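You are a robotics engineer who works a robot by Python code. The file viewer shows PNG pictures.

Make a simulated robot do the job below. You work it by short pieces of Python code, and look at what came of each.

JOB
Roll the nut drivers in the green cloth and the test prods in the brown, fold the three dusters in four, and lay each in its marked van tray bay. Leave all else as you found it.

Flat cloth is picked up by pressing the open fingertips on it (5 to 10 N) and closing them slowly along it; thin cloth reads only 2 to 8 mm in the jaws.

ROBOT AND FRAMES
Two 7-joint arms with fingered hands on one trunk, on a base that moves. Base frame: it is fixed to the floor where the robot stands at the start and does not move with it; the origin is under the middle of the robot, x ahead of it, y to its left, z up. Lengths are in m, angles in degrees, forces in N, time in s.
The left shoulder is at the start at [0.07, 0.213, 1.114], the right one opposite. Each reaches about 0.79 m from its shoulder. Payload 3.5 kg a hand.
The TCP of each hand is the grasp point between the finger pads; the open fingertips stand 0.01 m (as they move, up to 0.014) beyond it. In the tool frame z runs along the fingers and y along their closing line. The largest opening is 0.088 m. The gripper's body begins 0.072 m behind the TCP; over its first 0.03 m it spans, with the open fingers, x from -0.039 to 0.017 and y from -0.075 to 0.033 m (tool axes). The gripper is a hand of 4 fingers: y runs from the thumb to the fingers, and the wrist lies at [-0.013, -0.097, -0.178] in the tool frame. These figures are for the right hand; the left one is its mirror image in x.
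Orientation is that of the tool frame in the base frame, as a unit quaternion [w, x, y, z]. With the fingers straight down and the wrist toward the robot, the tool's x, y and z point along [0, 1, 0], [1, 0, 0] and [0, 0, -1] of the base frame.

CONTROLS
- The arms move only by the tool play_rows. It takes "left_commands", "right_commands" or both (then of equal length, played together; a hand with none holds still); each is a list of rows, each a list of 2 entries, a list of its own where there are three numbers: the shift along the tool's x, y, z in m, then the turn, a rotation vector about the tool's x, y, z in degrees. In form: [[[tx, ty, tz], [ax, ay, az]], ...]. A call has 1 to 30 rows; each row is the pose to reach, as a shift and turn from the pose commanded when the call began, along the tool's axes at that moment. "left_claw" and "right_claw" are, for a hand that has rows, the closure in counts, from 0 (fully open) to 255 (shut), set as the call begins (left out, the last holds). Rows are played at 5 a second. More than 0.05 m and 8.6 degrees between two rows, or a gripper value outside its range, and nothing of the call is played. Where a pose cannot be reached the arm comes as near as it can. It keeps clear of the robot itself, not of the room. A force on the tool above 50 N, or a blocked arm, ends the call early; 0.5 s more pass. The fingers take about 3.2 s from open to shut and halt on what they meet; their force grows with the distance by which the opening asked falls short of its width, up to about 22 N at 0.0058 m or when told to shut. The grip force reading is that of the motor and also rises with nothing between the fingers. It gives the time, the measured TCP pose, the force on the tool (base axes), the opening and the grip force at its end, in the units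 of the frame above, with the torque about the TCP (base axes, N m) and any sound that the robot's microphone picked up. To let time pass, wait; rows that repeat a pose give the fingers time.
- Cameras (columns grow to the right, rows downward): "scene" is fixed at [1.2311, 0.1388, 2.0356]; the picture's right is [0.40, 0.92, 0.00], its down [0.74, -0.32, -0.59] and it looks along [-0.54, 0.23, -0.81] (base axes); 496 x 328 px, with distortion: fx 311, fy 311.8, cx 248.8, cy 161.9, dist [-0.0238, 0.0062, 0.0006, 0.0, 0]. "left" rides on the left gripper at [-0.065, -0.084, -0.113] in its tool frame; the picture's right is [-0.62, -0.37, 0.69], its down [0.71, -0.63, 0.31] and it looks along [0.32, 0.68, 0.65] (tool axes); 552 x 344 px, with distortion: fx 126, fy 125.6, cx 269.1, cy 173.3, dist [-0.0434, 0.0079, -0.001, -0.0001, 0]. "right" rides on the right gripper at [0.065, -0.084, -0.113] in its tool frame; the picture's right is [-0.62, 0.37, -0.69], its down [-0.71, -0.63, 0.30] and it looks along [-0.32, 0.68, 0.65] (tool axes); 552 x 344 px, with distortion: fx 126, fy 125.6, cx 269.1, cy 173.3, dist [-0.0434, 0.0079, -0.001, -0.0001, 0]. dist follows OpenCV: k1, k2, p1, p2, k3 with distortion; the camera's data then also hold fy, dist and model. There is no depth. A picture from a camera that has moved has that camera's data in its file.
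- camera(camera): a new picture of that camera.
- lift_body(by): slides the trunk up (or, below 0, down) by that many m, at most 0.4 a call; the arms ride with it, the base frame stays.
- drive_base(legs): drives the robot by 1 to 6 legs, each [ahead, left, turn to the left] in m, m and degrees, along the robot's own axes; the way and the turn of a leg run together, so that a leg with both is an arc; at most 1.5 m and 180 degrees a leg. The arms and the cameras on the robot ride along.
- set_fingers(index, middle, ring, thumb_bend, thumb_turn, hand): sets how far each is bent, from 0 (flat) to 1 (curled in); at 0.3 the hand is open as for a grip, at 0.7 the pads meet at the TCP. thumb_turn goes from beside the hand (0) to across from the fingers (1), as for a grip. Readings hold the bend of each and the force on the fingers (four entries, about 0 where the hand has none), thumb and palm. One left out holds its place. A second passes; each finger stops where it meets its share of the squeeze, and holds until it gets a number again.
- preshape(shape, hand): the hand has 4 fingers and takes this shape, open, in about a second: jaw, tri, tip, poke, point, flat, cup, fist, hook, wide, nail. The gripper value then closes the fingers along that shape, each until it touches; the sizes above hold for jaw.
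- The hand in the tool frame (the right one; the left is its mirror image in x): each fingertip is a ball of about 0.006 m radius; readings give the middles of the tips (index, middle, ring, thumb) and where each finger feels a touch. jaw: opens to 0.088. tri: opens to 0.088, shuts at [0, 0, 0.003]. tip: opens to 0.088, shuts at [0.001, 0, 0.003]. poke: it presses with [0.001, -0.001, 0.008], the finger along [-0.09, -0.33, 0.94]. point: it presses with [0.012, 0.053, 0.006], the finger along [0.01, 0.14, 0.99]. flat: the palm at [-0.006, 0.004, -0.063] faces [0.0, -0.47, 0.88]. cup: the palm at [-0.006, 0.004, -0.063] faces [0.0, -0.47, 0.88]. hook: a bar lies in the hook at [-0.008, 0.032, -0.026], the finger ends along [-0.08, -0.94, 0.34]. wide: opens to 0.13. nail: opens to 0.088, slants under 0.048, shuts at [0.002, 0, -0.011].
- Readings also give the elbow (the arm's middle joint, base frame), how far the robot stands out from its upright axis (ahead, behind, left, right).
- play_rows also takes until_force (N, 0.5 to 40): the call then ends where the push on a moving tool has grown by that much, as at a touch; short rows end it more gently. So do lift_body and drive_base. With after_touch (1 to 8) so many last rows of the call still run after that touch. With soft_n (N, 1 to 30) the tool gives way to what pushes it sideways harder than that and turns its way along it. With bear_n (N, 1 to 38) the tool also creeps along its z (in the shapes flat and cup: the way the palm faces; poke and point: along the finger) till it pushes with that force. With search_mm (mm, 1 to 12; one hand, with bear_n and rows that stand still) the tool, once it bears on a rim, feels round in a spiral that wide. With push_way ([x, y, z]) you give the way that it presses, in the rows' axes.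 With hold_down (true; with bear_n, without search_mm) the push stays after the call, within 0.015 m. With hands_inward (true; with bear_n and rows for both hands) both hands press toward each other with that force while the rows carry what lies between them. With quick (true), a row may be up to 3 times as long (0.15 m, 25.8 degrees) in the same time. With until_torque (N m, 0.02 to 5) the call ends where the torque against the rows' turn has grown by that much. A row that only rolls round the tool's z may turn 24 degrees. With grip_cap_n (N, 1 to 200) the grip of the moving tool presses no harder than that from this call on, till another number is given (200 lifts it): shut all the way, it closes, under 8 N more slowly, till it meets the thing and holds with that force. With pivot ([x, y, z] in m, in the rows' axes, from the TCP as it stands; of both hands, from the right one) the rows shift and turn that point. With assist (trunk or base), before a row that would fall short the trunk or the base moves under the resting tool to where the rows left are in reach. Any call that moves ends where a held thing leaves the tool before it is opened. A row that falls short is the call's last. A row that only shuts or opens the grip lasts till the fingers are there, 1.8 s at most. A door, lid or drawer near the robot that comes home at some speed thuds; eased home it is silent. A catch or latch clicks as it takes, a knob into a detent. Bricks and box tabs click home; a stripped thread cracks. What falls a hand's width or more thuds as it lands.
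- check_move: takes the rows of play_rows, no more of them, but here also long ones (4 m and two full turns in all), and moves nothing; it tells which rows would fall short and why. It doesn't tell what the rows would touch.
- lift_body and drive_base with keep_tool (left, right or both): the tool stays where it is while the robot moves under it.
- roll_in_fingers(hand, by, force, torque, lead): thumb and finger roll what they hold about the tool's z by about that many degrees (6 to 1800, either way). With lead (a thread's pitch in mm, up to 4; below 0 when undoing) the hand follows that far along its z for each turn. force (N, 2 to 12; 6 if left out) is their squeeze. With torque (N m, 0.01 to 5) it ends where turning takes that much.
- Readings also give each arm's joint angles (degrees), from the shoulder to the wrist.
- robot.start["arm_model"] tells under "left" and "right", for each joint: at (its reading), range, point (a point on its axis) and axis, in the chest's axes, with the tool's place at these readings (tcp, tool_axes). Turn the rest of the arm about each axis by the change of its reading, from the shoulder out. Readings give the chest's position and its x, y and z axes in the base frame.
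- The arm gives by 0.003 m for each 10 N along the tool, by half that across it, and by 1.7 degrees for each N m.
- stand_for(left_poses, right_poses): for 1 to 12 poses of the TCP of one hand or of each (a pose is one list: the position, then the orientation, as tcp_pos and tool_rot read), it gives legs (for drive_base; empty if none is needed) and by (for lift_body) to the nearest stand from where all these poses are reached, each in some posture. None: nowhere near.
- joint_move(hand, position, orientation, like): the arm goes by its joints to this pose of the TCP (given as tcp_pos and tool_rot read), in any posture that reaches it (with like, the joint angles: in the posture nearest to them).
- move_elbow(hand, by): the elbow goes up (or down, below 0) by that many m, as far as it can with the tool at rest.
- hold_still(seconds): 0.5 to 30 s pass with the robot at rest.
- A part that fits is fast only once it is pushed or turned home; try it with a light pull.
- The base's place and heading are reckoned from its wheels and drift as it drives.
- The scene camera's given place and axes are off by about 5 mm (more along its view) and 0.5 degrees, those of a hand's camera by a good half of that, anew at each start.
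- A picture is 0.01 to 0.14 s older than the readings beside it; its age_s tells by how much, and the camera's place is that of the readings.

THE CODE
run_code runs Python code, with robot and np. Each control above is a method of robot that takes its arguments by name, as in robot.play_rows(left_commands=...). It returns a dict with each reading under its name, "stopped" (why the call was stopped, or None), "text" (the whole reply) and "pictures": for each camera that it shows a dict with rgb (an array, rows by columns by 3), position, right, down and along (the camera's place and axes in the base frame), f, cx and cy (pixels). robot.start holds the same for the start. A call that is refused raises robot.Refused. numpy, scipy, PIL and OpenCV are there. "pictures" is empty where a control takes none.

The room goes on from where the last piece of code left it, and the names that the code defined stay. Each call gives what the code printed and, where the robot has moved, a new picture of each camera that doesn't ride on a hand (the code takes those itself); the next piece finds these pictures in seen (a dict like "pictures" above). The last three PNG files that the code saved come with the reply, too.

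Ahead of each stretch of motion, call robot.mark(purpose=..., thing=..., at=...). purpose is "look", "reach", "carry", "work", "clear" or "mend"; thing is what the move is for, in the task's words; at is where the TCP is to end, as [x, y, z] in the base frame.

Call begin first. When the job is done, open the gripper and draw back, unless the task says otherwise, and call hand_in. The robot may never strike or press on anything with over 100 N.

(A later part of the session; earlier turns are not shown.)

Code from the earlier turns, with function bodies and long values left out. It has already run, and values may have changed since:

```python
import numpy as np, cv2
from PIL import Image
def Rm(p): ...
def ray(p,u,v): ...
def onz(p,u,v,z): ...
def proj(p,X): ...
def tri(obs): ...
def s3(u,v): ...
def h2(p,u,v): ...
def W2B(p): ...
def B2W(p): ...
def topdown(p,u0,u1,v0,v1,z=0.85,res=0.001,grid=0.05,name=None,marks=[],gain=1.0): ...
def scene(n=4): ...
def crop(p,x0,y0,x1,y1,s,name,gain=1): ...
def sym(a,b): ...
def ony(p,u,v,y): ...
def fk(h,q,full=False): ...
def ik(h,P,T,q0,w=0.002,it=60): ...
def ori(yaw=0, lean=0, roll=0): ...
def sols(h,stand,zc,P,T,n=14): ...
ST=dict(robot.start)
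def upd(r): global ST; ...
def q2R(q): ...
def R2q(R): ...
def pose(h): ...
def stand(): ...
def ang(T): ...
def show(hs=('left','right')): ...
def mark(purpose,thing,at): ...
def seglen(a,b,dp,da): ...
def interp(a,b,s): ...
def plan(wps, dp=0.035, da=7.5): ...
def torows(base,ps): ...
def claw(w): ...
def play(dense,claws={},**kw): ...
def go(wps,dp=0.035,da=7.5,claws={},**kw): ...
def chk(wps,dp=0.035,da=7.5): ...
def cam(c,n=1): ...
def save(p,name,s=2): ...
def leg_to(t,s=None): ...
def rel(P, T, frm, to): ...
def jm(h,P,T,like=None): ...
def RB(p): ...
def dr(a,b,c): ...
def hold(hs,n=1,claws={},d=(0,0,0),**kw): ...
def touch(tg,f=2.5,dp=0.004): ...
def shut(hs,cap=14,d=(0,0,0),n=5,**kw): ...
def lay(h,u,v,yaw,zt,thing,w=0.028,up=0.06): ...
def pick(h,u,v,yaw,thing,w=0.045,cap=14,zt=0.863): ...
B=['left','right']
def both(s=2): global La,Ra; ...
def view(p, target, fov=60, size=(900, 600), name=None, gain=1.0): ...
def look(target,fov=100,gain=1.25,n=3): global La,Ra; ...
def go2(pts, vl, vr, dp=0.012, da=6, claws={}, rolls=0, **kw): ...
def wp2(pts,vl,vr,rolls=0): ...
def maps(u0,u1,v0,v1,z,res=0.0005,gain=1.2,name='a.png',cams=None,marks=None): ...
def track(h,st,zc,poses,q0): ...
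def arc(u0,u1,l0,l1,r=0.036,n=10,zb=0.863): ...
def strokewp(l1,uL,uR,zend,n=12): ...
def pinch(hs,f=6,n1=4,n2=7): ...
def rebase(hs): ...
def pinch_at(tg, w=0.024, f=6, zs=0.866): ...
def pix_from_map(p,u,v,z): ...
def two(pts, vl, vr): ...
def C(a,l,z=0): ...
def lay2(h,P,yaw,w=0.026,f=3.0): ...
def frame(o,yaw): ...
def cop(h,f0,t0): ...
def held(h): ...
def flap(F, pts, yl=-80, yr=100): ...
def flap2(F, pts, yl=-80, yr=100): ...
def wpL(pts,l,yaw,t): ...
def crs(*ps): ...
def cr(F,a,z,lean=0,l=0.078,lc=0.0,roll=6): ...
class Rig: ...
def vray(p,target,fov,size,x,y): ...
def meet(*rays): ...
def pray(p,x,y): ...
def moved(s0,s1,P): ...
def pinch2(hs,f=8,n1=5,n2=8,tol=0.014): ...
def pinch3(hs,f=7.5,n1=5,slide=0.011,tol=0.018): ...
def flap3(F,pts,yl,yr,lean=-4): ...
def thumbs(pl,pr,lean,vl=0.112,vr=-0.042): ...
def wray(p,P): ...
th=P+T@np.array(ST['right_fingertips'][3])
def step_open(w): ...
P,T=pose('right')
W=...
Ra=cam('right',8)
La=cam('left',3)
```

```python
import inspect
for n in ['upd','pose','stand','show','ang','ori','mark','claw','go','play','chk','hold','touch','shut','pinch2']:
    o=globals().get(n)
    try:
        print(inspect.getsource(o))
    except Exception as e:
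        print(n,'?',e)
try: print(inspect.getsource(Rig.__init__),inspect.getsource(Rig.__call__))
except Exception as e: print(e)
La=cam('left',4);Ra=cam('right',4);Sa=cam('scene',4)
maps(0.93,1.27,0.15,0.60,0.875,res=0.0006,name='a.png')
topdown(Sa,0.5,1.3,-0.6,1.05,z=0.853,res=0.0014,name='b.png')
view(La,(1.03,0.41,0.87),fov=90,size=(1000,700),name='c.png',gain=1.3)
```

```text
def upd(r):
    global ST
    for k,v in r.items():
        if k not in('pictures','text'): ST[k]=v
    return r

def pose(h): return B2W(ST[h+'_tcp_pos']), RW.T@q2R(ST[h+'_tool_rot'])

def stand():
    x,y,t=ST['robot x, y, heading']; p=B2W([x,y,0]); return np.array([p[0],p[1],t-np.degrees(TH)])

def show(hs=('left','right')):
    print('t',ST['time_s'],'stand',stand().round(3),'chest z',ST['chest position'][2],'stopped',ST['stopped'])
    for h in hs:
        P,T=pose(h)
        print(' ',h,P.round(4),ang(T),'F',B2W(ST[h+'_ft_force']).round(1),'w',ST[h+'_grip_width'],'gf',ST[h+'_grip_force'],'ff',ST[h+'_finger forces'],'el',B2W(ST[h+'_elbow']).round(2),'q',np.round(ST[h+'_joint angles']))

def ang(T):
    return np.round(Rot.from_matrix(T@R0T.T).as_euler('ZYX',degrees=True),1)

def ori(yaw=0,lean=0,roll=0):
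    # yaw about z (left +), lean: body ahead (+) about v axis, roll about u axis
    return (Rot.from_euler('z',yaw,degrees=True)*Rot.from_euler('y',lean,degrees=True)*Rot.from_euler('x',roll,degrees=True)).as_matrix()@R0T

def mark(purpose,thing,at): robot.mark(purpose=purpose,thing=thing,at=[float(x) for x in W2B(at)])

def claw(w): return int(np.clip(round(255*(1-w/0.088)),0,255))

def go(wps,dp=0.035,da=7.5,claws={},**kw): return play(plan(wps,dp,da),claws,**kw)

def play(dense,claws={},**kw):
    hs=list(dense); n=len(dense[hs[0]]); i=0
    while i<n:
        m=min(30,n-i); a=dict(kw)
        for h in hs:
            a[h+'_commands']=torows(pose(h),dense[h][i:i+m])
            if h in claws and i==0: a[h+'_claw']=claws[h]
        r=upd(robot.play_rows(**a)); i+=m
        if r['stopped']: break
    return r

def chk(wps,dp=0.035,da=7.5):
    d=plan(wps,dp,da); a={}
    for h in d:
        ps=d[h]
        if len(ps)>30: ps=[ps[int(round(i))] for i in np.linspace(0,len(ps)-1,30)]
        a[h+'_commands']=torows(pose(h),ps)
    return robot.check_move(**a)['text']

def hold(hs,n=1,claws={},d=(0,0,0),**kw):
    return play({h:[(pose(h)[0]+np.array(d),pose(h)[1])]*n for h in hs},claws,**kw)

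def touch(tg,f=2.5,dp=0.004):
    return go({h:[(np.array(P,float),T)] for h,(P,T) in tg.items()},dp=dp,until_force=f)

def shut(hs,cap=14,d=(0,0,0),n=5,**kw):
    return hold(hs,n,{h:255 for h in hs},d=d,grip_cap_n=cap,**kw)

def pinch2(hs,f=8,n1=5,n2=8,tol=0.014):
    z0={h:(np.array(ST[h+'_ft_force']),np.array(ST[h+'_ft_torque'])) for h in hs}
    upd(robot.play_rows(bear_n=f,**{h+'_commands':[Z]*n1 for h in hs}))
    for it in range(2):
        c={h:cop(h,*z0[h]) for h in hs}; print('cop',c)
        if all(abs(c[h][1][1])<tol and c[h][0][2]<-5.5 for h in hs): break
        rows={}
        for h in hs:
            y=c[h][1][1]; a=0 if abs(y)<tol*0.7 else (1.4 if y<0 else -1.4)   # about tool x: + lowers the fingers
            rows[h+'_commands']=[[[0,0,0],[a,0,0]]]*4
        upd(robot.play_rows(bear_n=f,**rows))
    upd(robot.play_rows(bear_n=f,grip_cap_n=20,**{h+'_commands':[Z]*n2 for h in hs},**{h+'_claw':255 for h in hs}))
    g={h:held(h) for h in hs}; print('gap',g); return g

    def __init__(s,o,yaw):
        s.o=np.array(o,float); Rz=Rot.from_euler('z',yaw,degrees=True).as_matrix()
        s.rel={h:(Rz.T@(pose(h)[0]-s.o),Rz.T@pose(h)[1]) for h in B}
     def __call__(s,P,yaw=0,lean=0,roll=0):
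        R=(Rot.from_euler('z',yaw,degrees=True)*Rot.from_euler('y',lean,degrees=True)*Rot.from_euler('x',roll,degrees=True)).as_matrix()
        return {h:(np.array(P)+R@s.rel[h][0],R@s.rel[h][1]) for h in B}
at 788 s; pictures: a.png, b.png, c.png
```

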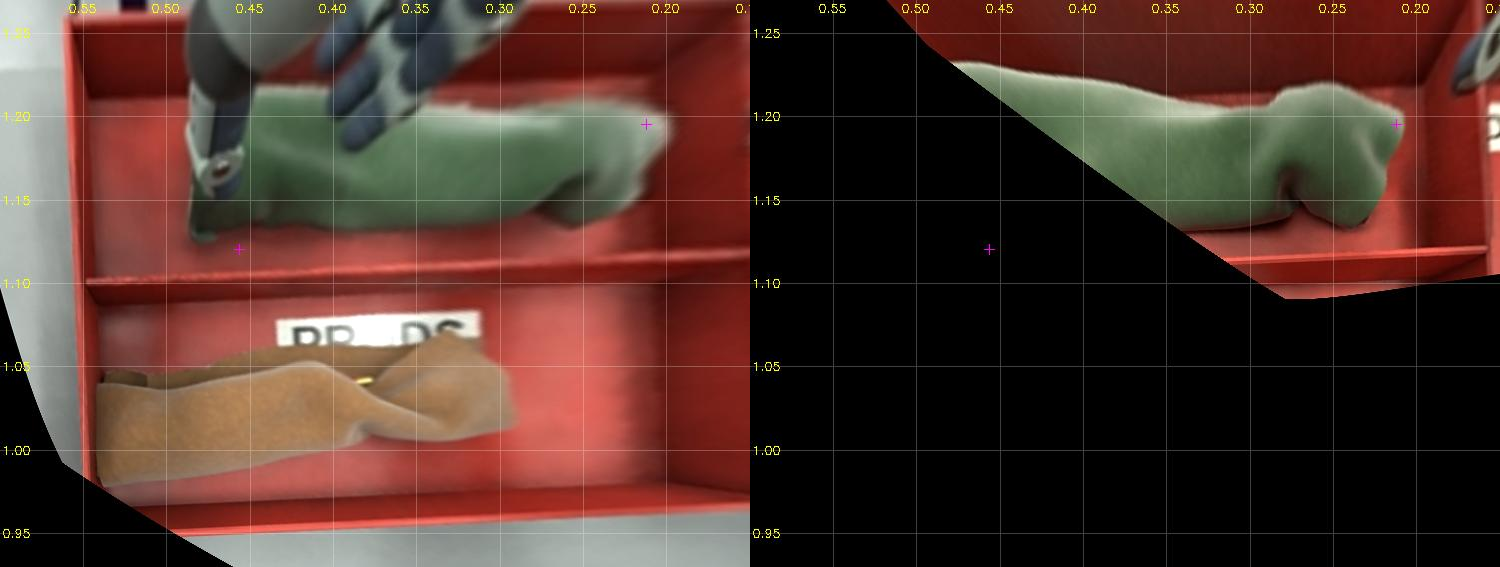

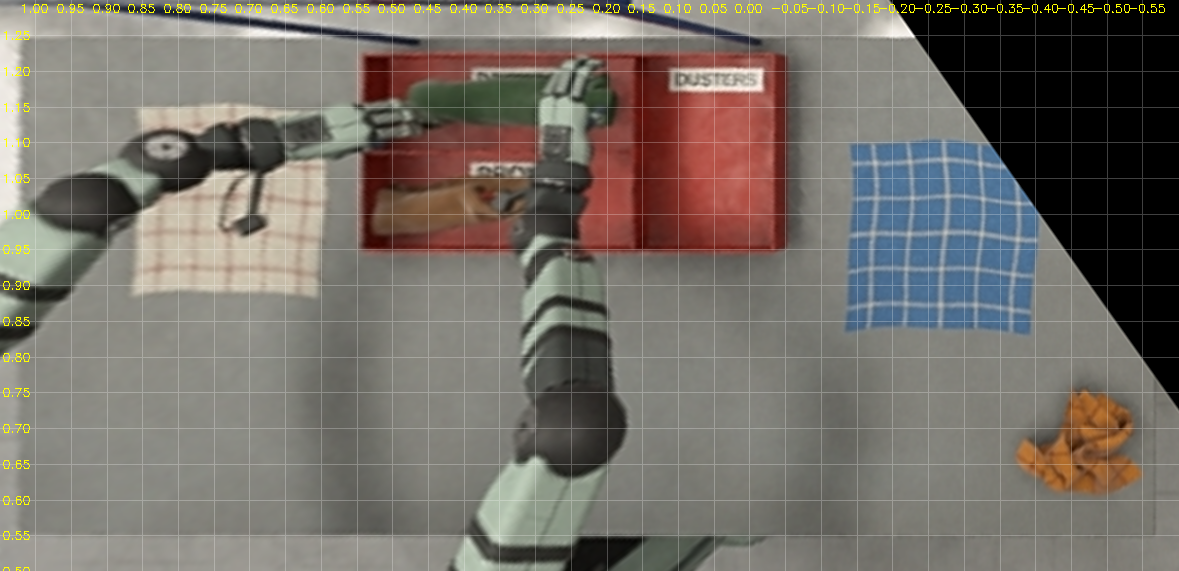

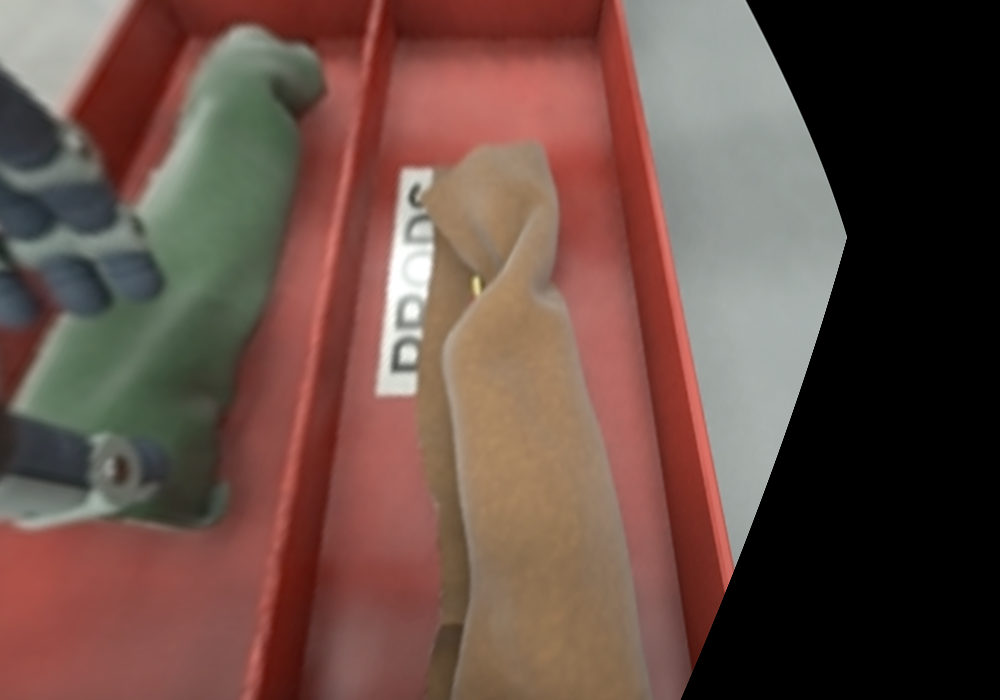

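```python
import linecache
ks=[k for k in linecache.cache if not k.endswith('.py')]
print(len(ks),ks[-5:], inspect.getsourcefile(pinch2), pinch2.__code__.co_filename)
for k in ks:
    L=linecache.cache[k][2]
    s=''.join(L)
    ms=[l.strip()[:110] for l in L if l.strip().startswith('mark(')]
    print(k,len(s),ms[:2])
```

```text
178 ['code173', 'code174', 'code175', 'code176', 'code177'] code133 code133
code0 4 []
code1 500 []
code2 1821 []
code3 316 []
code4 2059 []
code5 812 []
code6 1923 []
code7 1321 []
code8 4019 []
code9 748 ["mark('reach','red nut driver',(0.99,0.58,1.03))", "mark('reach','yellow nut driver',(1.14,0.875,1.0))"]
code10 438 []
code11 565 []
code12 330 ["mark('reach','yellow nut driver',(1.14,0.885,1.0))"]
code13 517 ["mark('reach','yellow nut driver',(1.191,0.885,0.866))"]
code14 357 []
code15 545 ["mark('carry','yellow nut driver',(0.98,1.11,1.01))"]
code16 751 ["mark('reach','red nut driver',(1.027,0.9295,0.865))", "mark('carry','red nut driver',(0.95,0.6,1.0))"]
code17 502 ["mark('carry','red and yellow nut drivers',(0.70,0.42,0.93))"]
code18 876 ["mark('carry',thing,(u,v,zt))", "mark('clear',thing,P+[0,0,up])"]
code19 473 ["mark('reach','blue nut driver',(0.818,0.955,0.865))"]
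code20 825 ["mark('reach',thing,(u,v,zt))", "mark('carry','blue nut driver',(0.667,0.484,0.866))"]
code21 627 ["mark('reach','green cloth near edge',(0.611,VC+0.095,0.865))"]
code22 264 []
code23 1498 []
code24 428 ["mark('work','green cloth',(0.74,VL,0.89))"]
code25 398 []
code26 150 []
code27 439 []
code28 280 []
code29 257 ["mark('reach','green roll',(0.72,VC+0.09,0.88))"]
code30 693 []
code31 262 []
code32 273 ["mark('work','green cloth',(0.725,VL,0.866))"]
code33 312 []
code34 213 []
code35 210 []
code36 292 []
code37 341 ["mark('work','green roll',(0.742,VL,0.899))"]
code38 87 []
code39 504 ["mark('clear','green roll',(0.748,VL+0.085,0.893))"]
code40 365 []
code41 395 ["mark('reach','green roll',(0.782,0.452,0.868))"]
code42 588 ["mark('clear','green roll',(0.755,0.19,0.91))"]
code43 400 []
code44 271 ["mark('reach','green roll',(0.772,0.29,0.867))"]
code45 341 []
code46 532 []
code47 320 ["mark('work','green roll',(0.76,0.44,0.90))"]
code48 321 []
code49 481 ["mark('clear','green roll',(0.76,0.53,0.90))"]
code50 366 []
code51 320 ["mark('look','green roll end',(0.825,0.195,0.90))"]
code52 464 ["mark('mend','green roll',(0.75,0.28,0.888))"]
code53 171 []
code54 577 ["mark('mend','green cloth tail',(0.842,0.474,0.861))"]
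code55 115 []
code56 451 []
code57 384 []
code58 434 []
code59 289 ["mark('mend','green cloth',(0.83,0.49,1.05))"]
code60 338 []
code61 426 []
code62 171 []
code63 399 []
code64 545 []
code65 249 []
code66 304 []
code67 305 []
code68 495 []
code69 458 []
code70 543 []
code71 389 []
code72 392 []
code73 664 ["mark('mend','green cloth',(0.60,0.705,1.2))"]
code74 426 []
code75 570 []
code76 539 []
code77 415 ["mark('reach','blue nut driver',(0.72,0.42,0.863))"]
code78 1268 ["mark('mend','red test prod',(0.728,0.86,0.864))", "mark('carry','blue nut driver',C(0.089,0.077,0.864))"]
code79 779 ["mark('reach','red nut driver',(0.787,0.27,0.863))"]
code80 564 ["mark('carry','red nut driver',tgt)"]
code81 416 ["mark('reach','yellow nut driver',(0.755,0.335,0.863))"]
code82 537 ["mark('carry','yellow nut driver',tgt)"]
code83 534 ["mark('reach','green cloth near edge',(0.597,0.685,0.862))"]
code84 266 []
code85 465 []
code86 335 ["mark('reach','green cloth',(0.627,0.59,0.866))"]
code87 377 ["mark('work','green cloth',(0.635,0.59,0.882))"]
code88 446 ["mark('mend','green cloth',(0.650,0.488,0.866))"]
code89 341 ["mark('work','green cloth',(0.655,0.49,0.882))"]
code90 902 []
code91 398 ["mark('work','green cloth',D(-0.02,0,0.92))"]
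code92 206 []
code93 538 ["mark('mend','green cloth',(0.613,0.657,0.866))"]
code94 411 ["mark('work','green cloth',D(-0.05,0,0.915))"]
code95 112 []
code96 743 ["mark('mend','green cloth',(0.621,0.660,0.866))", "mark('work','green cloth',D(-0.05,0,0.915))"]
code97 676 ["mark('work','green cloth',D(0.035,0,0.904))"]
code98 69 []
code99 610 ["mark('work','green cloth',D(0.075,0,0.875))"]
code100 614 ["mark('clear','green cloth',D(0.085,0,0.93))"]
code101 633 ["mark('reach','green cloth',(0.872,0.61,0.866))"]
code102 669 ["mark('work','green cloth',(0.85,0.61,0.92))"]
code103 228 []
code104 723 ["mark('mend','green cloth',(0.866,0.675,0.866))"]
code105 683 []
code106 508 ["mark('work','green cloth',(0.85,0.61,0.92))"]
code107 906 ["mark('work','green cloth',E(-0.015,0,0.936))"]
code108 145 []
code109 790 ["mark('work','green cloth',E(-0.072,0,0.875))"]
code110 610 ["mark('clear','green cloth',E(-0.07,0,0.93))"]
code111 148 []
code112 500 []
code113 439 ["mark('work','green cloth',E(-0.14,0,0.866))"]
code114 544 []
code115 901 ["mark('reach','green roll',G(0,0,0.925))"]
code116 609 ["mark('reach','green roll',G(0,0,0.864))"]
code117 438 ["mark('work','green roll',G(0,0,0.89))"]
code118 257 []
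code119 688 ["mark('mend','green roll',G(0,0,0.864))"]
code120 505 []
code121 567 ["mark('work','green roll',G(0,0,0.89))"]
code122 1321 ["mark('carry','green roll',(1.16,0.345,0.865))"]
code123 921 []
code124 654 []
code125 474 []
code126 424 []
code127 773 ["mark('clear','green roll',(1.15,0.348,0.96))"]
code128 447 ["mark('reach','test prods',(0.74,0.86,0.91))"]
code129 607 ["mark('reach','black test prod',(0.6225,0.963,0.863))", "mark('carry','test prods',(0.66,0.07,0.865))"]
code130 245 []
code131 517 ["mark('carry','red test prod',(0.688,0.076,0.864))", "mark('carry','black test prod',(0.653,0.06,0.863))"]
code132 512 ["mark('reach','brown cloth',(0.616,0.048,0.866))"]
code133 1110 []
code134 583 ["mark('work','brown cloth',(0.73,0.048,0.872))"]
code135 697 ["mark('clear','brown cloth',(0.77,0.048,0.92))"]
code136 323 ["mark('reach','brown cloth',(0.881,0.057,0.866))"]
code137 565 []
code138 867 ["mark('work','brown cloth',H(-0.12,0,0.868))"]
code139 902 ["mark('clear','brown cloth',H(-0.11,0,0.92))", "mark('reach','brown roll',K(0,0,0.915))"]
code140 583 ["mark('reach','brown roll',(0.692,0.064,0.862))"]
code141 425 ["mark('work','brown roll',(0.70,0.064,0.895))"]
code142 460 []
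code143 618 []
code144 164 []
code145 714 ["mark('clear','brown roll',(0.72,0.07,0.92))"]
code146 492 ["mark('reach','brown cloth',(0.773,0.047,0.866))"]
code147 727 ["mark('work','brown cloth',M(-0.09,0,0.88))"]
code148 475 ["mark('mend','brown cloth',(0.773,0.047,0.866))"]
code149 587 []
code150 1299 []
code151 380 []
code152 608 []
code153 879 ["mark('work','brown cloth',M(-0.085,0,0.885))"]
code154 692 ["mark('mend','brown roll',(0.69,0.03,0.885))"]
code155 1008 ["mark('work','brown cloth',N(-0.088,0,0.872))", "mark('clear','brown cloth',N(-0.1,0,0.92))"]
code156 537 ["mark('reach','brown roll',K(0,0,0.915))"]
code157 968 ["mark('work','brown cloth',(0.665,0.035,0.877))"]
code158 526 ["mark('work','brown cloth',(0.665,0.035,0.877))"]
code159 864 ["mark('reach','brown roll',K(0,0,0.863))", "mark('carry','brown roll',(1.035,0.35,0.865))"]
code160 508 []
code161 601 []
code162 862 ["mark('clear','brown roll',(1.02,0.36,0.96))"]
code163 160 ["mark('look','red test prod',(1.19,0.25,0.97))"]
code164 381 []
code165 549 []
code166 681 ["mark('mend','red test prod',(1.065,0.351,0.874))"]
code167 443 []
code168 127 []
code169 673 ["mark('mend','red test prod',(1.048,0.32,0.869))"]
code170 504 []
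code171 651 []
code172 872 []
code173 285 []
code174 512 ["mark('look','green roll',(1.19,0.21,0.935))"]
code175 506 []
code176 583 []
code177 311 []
at 788 s; pictures: none, as the robot has not moved
```

```python
K=frame((1.029,0.393),7)
W={'left':[((1.075,0.485,0.945),ori(-30,0,-4)),cr(K,0,0.92,2)['left']],'right':[((1.11,0.26,0.945),ori(4,-17,4)),cr(K,0,0.92,0)['right']]}
t=chk(W,dp=0.025); print(t[:300])
if t.startswith('every'):
    mark('mend','brown roll',K(0,0,0.866))
    go(W,dp=0.025,da=8,claws={'left':claw(0.062),'right':claw(0.068)})
    show(B)
    La=cam('left',3);Ra=cam('right',3)
    maps(0.93,1.14,0.22,0.58,0.868,res=0.0005,name='a.png',gain=1.2)
    maps(0.93,1.14,0.22,0.58,0.895,res=0.0005,name='b.png',gain=1.2)
```

```text
every row is in reach
left fingertips at the last pose, as now bent (base frame): [[0.651, 0.943, 0.916], [0.642, 0.954, 0.914], [0.634, 0.966, 0.916], [0.606, 0.914, 0.918]]
right fingertips at the last pose, as now bent (base frame): [[0.749, 0.835, 0.918], [0.757, 0.824, 0.917], [0.767, 0.812, 0.
t 790.2 stand [0.505 0.349 0.8  ] chest z 1.2662 stopped None
  left [1.0191 0.4714 0.9188] [ 7.   1.8 -6.1] F [0.2 0.3 0.2] w 0.0607 gf 0.0 ff [0.1, 0.1, 0.1, 0.0, 0.1, 0.1] el [0.82 0.7  1.23] q [ 84.  34.  76. 103.  55.  41. -22.]
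  right [1.0378 0.3152 0.9205] [6.9 0.1 6.1] F [ 0.9 -0.4  0. ] w 0.0683 gf 0.0 ff [0.1, 0.1, 0.0, 0.1, 0.1, 0.0] el [0.85 0.04 1.22] q [ 83.  24.  77.  94.  50.  38. -34.]
at 790 s; pictures: scene, a.png, b.png
```

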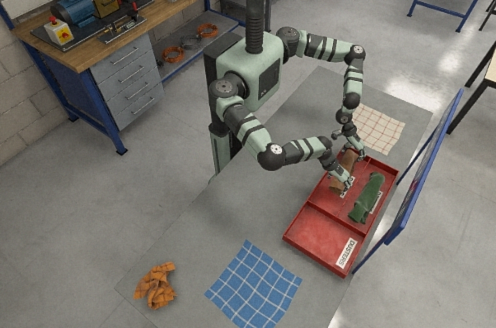

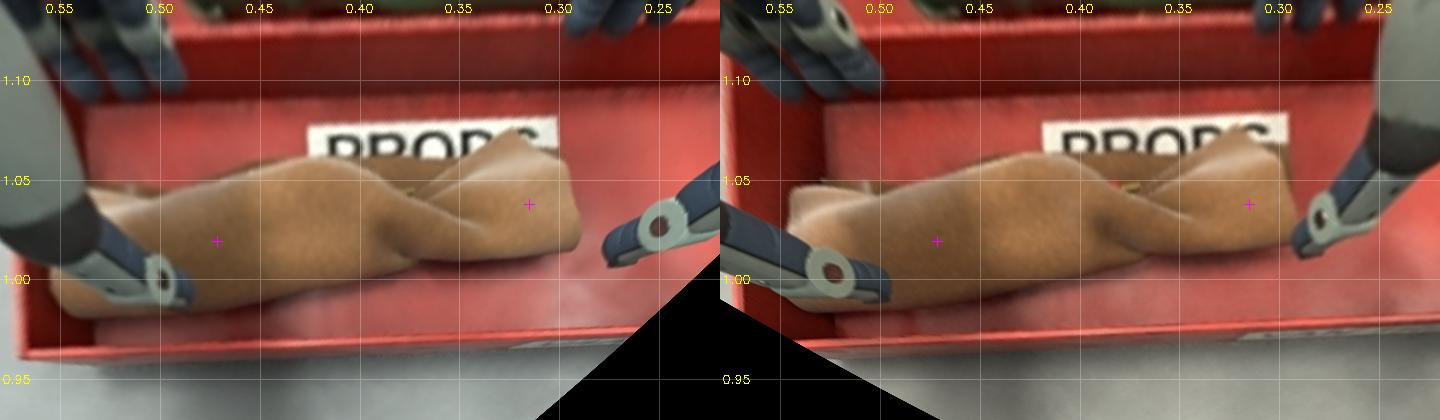

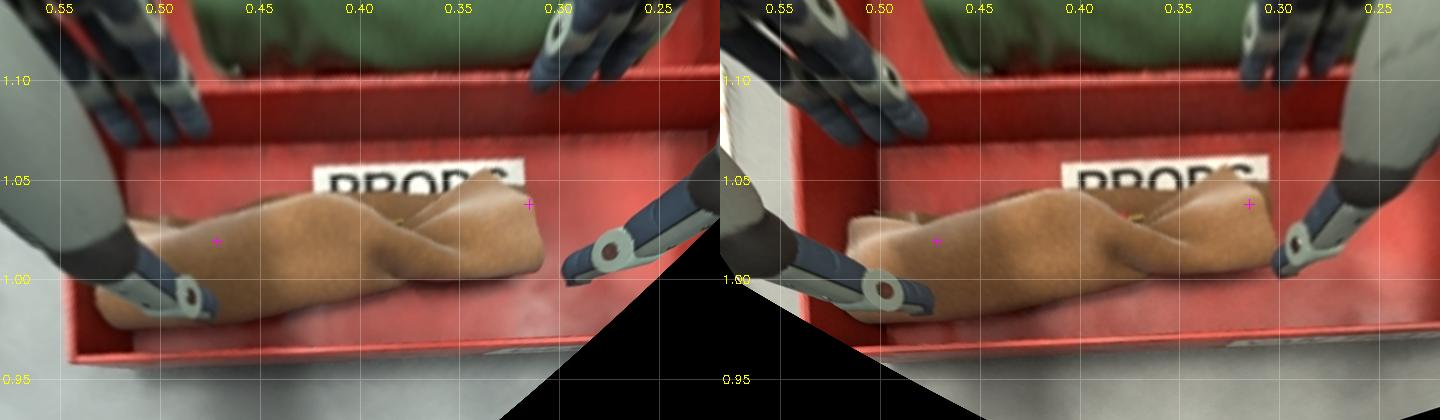

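```python
K=frame((1.028,0.398),7)
go(crs(cr(K,0,0.89,1),cr(K,0,0.877,1)),dp=[0.015,0.01],until_force=6)
print(ST['stopped'])
touch(cr(K,0,0.867,1),f=3); show(B)
r=hold(B,8,{'left':255,'right':255},grip_cap_n=9)
show(B); print(ST['left_fingertips'],ST['right_fingertips'])
PL,TL=pose('left');PR,TR=pose('right')
go({'left':[(PL+[0.004,-0.006,0.035],TL)],'right':[(PR+[0.004,-0.004,0.035],TR)]},dp=0.009)
r=hold(B,2); show(B); print(r.get('left_mean force'),r.get('right_mean force'),held('left'),held('right'))
La=cam('left',2);Ra=cam('right',2)
Image.fromarray(np.concatenate([view(La,K(0,0.04,0.89),100,(750,600),None,1.2),view(Ra,K(0,-0.04,0.89),100,(750,600),None,1.2)],1)).save('b.png')
```

```text
None
t 794.0 stand [0.505 0.349 0.8  ] chest z 1.267 stopped None
  left [1.0193 0.4744 0.8663] [ 7.2  0.8 -6. ] F [ 0.1 -0.3  1.4] w 0.0607 gf 0.0 ff [0.0, 0.9, 0.0, 0.1, 0.0, 0.0] el [0.82 0.7  1.21] q [ 79.  33.  70.  98.  42.  44. -29.]
  right [1.0372 0.3208 0.868 ] [7.  0.8 6. ] F [ 0.5 -0.5  0.3] w 0.0683 gf 0.1 ff [0.1, 0.4, 0.1, 0.0, 0.0, 0.1] el [0.85 0.06 1.19] q [ 77.  21.  74.  88.  40.  38. -40.]
t 798.7 stand [0.505 0.349 0.8  ] chest z 1.267 stopped None
  left [1.0187 0.4744 0.8675] [ 7.1  0.8 -6. ] F [ 0.4 -1.2  2.4] w 0.0109 gf 9.3 ff [0.0, 0.6, 0.1, 0.0, 2.8, 0.0] el [0.82 0.7  1.21] q [ 79.  33.  70.  98.  42.  44. -29.]
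  right [1.0373 0.3206 0.8684] [6.9 0.9 6. ] F [0.1 0.  1.6] w 0.0 gf 9.2 ff [0.1, 0.1, 0.0, 0.1, 0.1, 0.1] el [0.85 0.06 1.19] q [ 77.  21.  74.  88.  40.  38. -40.]
[[-0.0045, 0.0094, 0.0016], [0.0096, 0.0045, 0.0045], [0.024, 0.0013, 0.0009], [-0.0005, -0.0238, 0.0024]] [[0.0065, 0.0037, 0.0042], [-0.0101, 0.0031, 0.004], [-0.0246, -0.0021, -0.0001], [-0.0002, -0.0086, 0.0036]]
t 800.7 stand [0.505 0.349 0.8  ] chest z 1.2671 stopped None
  left [1.0232 0.4688 0.9018] [ 7.3  1.  -5.9] F [-0.  -0.2 -0.3] w 0.0106 gf 9.5 ff [0.0, 0.1, 0.0, 0.1, 2.9, 0.0] el [0.82 0.7  1.22] q [ 82.  33.  74. 101.  51.  43. -24.]
  right [1.0418 0.3165 0.9033] [6.9 0.9 6. ] F [ 0.7 -0.6 -0.3] w 0.0 gf 8.5 ff [0.0, 0.0, 0.0, 0.0, 0.0, 0.1] el [0.85 0.05 1.22] q [ 81.  22.  76.  91.  47.  37. -36.]
[0.04, -0.11, -0.47] [1.03, -0.16, -0.28] 0.0324 0.0145
at 801 s; pictures: scene, b.png
```

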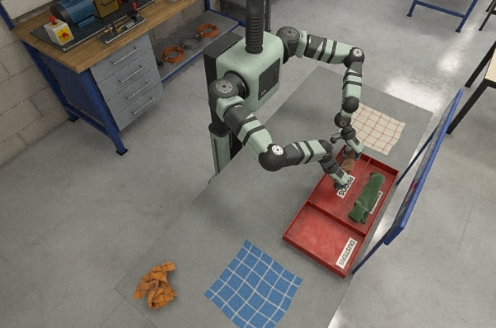

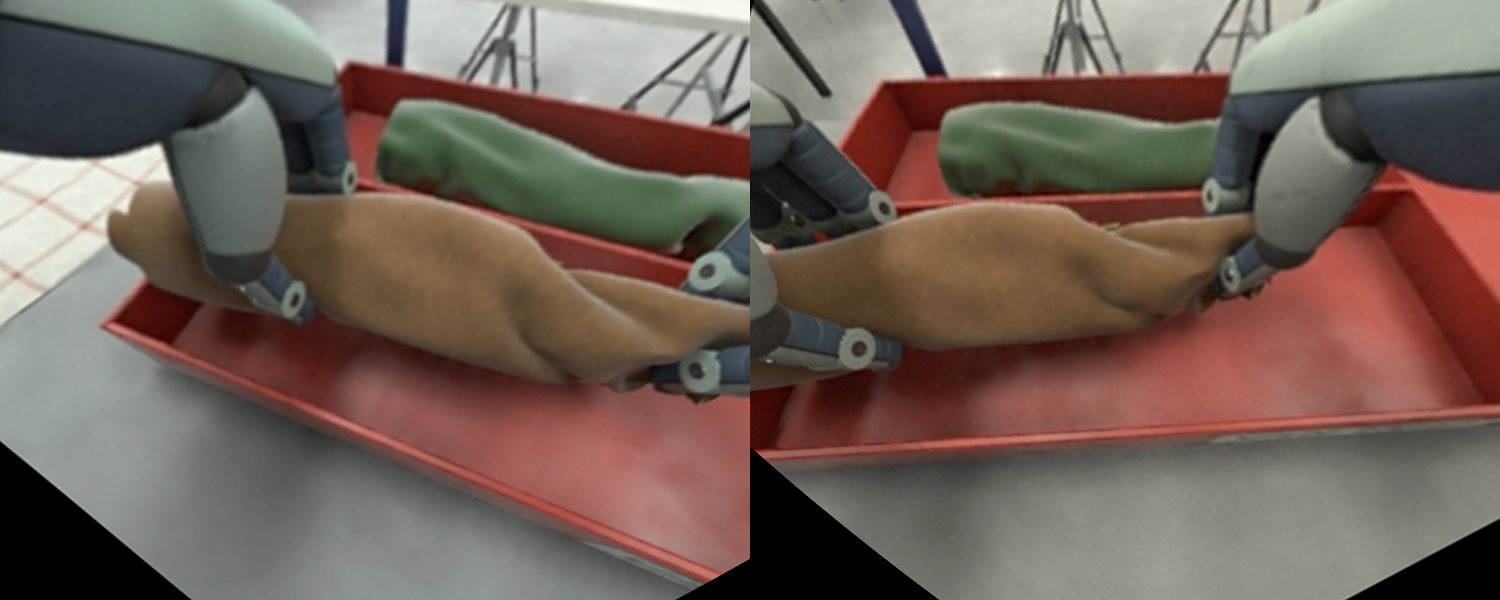

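```python
RG=Rig((1.0325,0.3927,0.9025),7)
mark('mend','brown roll',(0.745,0.34,0.866))
W=crs(RG((1.02,0.385,0.932),6),RG((0.925,0.338,0.932),1))
t=chk(W,dp=0.025); print(t[:60])
go(W,dp=[0.015,0.03],da=5)
upd(robot.drive_base(legs=[[-0.175,0,0]]))
show(B); print(held('left'),held('right'))
Sa=cam('scene',4);La=cam('left',2);Ra=cam('right',2)
Image.fromarray(np.concatenate([view(La,(0.75,0.38,0.92),110,(750,600),None,1.2),view(Ra,(0.75,0.30,0.92),110,(750,600),None,1.2)],1)).save('b.png')
crop(Sa,250,110,340,190,10,'c.png',1.4)
```

```text
every row is in reach
left fingertips at the last pose, as n
t 805.2 stand [0.331 0.341 0.7  ] chest z 1.2667 stopped None
  left [0.7529 0.4111 0.9311] [ 1.1  0.4 -6.1] F [ 0.1  0.  -0.3] w 0.0106 gf 9.2 ff [0.1, 0.0, 0.0, 0.1, 2.8, 0.0] el [0.67 0.66 1.24] q [ 86.  25.  72. 122.  73.  50.   8.]
  right [0.7557 0.2574 0.9327] [0.9 0.9 5.9] F [ 0.4 -0.3 -0.2] w 0.0 gf 8.9 ff [0.1, 0.0, 0.0, 0.0, 0.0, 0.1] el [ 0.67 -0.    1.23] q [ 84.  32.  76. 124.  71.  50.  -1.]
0.0324 0.0144
at 805 s; pictures: scene, b.png, c.png
```

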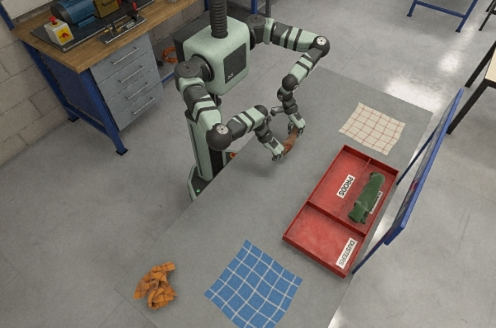

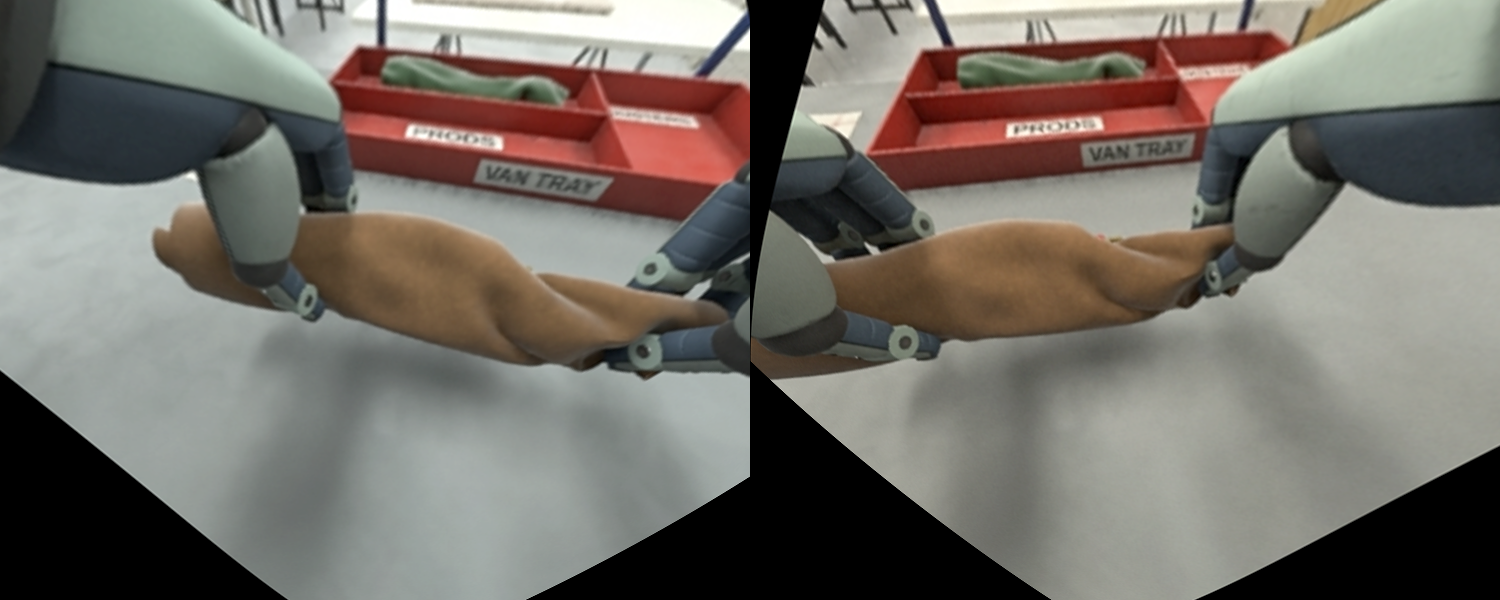

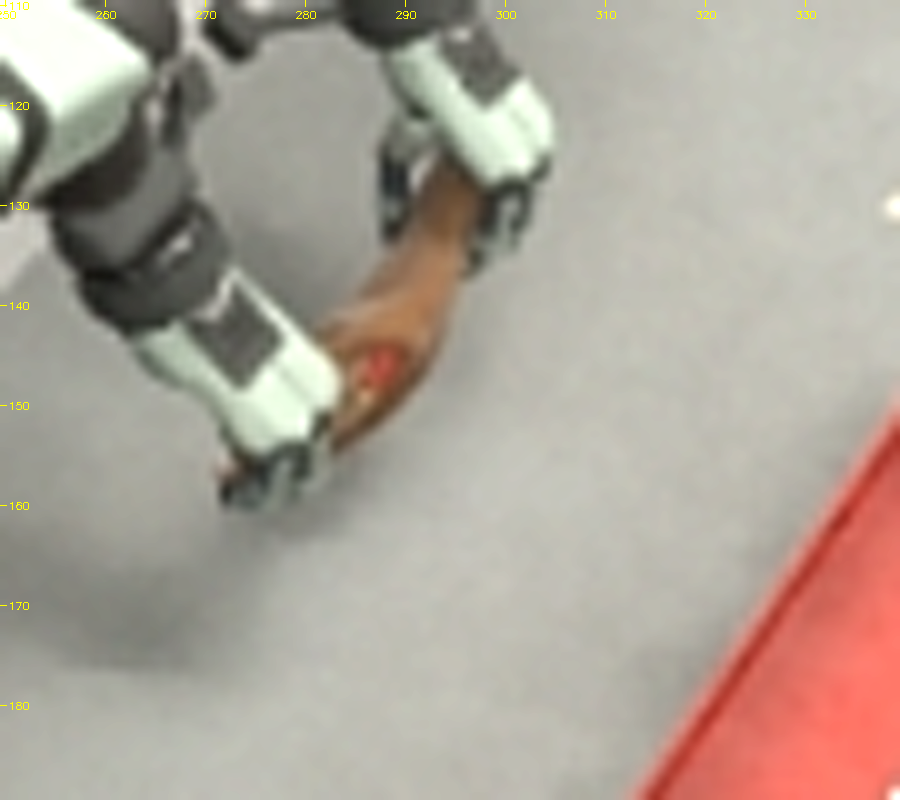

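```python
RG=Rig((0.7543,0.3342,0.932),1)
go(crs(RG((0.75,0.334,0.89),1,-0.5),RG((0.75,0.334,0.874),1,-0.5)),dp=[0.02,0.01])
touch(RG((0.75,0.334,0.8635),1,-0.5),f=3); show(B)
hold(B,7,{h:claw(0.066) for h in B},d=(0,0,0.001))
PL,TL=pose('left');PR,TR=pose('right')
go({'left':[(PL+[0,0,0.012],TL)],'right':[(PR+[0,0,0.009],TR)]},dp=0.01)
show(B)
Sa=cam('scene',6);La=cam('left',3);Ra=cam('right',3)
maps(0.66,0.86,0.17,0.53,0.862,res=0.0005,name='a.png',gain=1.2)
Image.fromarray(np.concatenate([view(La,(0.75,0.38,0.86),100,(750,600),None,1.2),view(Ra,(0.75,0.30,0.86),100,(750,600),None,1.2)],1)).save('b.png')
crop(Sa,255,120,325,180,14,'c.png',1.4)
```

```text
t 808.3 stand [0.331 0.341 0.7  ] chest z 1.267 stopped stopped in row 3 (left hand): the force on the tool changed by as much as was asked; the commanded pose now lies on the row's line, as far along as the tool got
  left [0.7478 0.4107 0.8644] [ 0.9 -0.2 -6.2] F [ 0.1 -0.3  1. ] w 0.0106 gf 8.7 ff [0.0, 0.0, 0.0, 0.0, 3.0, 0.0] el [0.67 0.65 1.21] q [ 82.  23.  61. 115.  53.  57.  -6.]
  right [0.751  0.2579 0.865 ] [0.9 0.6 6.1] F [ 0.1 -0.8 -0.1] w 0.0 gf 8.9 ff [0.0, 0.0, 0.0, 0.1, 0.1, 0.0] el [ 0.65 -0.01  1.19] q [ 75.  34.  69. 117.  49.  58. -21.]
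t 810.6 stand [0.331 0.341 0.7  ] chest z 1.267 stopped None
  left [0.7478 0.4105 0.8769] [ 0.9 -0.2 -6.2] F [-0.1 -0.1  0.2] w 0.064 gf 0.0 ff [0.0, 0.0, 0.1, 0.0, 0.1, 0.0] el [0.67 0.65 1.22] q [ 83.  24.  63. 116.  57.  56.  -2.]
  right [0.7511 0.2583 0.8749] [0.9 0.6 6.2] F [ 0.3 -0.4 -0.1] w 0.0677 gf 0.0 ff [0.1, 0.0, 0.2, 0.0, 0.1, 0.0] el [ 0.65 -0.01  1.19] q [ 76.  34.  70. 118.  53.  58. -18.]
at 811 s; pictures: scene, a.png, b.png, c.png
```

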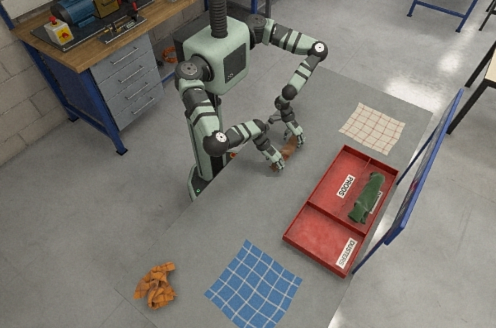

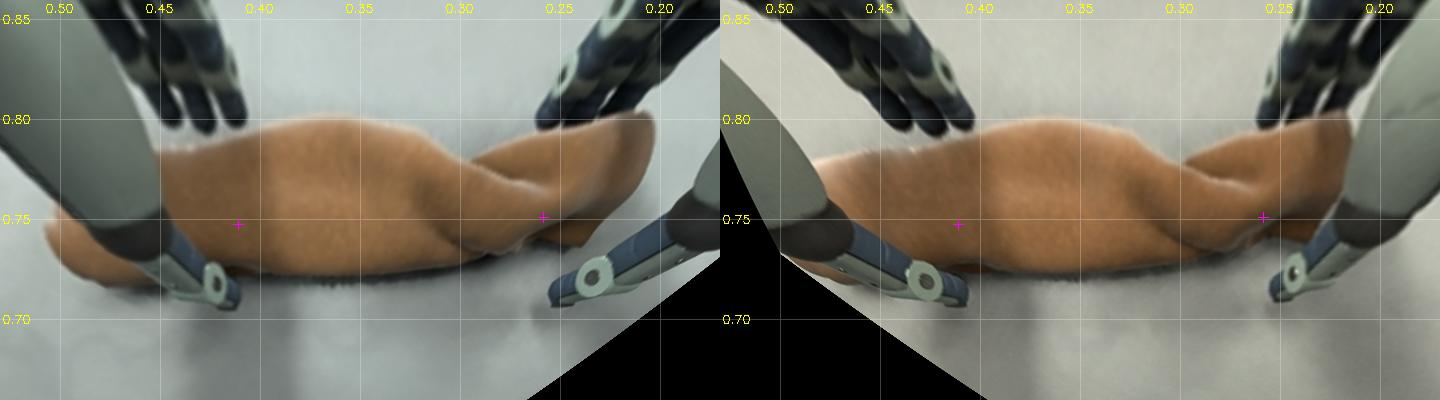

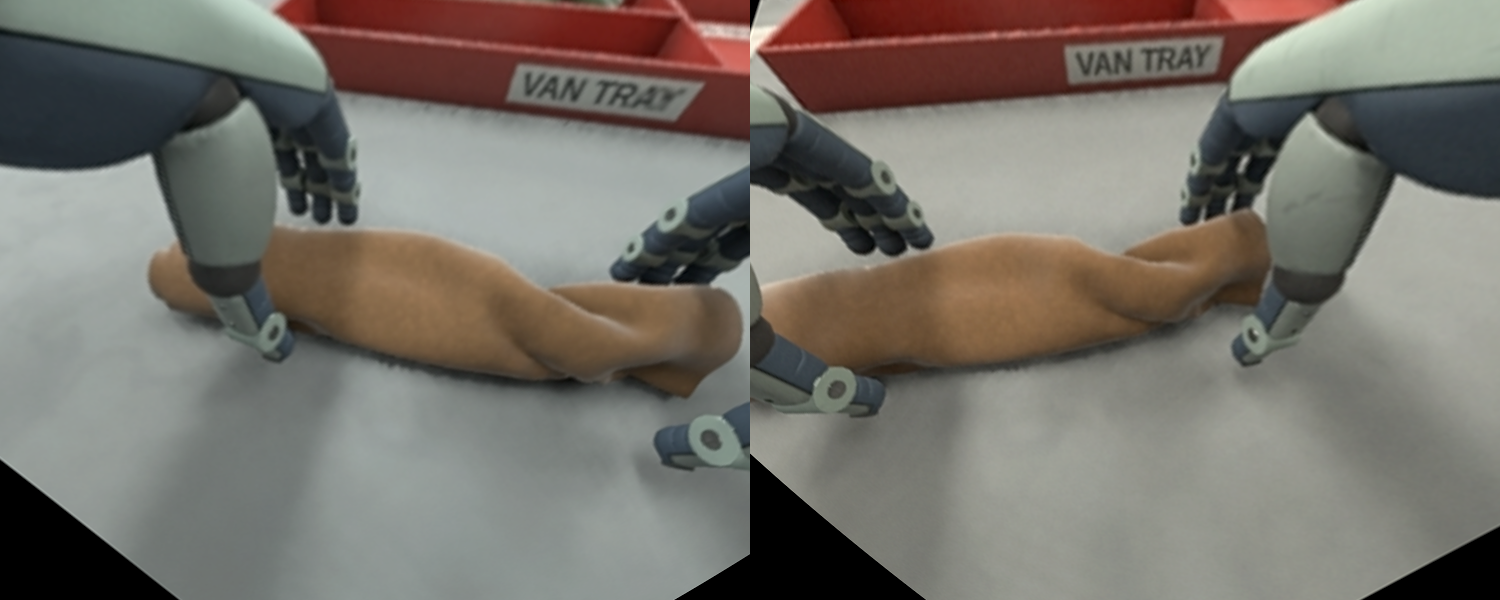

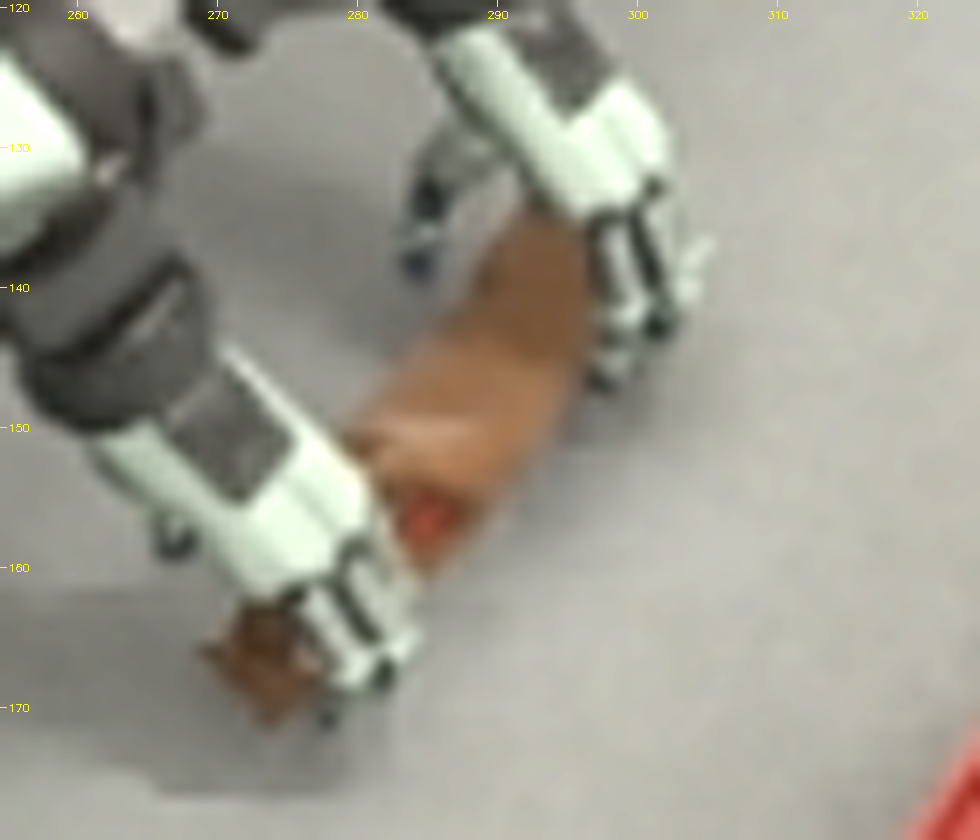

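```python
mark('mend','brown cloth',(0.75,0.334,0.95))
PL,TL=pose('left');PR,TR=pose('right')
go({'left':[((0.749,0.4105,0.8715),TL)],'right':[((0.758,0.258,0.8735),TR)]},dp=0.01)
hold(B,8,{'left':255,'right':255},grip_cap_n=11)
show(B); print(held('left'),held('right'))
go({'left':[((0.749,0.4105,0.905),TL)],'right':[((0.758,0.258,0.907),TR)]},dp=0.009)
r=hold(B,2); show(B); print(r.get('left_mean force'),r.get('right_mean force'),held('left'),held('right'))
Sa=cam('scene',4);La=cam('left',2);Ra=cam('right',2)
Image.fromarray(np.concatenate([view(La,(0.75,0.38,0.88),100,(750,600),None,1.2),view(Ra,(0.75,0.30,0.88),100,(750,600),None,1.2)],1)).save('b.png')
crop(Sa,255,120,325,180,14,'c.png',1.4)
```

```text
t 815.8 stand [0.331 0.341 0.7  ] chest z 1.2671 stopped None
  left [0.7508 0.4106 0.8751] [ 1.   0.1 -6.3] F [1.9 0.2 9.8] w 0.0238 gf 10.8 ff [0.0, 0.0, 0.0, 0.1, 0.0, 0.0] el [0.67 0.65 1.22] q [ 83.  24.  62. 116.  55.  56.  -4.]
  right [0.7579 0.2573 0.874 ] [0.9 0.6 6.1] F [ 0.4 -0.5 -0.3] w 0.0 gf 10.9 ff [0.0, 0.0, 0.1, 0.0, 0.0, 0.0] el [ 0.65 -0.01  1.2 ] q [ 77.  34.  70. 117.  51.  56. -20.]
0.0445 0.012
t 817.7 stand [0.331 0.341 0.7  ] chest z 1.2669 stopped None
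  left [0.748  0.4103 0.9011] [ 1.  -0.1 -6.2] F [ 0.1 -0.1 -0.3] w 0.0026 gf 5.5 ff [0.0, 0.0, 0.1, 0.1, 0.1, 0.0] el [0.68 0.65 1.23] q [ 86.  23.  65. 120.  65.  54.   5.]
  right [0.7576 0.2582 0.9062] [0.9 0.6 6.1] F [ 0.2 -0.6 -0.3] w 0.0 gf 11.4 ff [0.1, 0.1, 0.1, 0.0, 0.0, 0.0] el [ 0.66 -0.    1.22] q [ 81.  33.  73. 121.  63.  54.  -9.]
[0.05, 0.0, -0.38] [0.51, -0.42, -0.25] 0.0148 0.0125
at 818 s; pictures: scene, b.png, c.png
```

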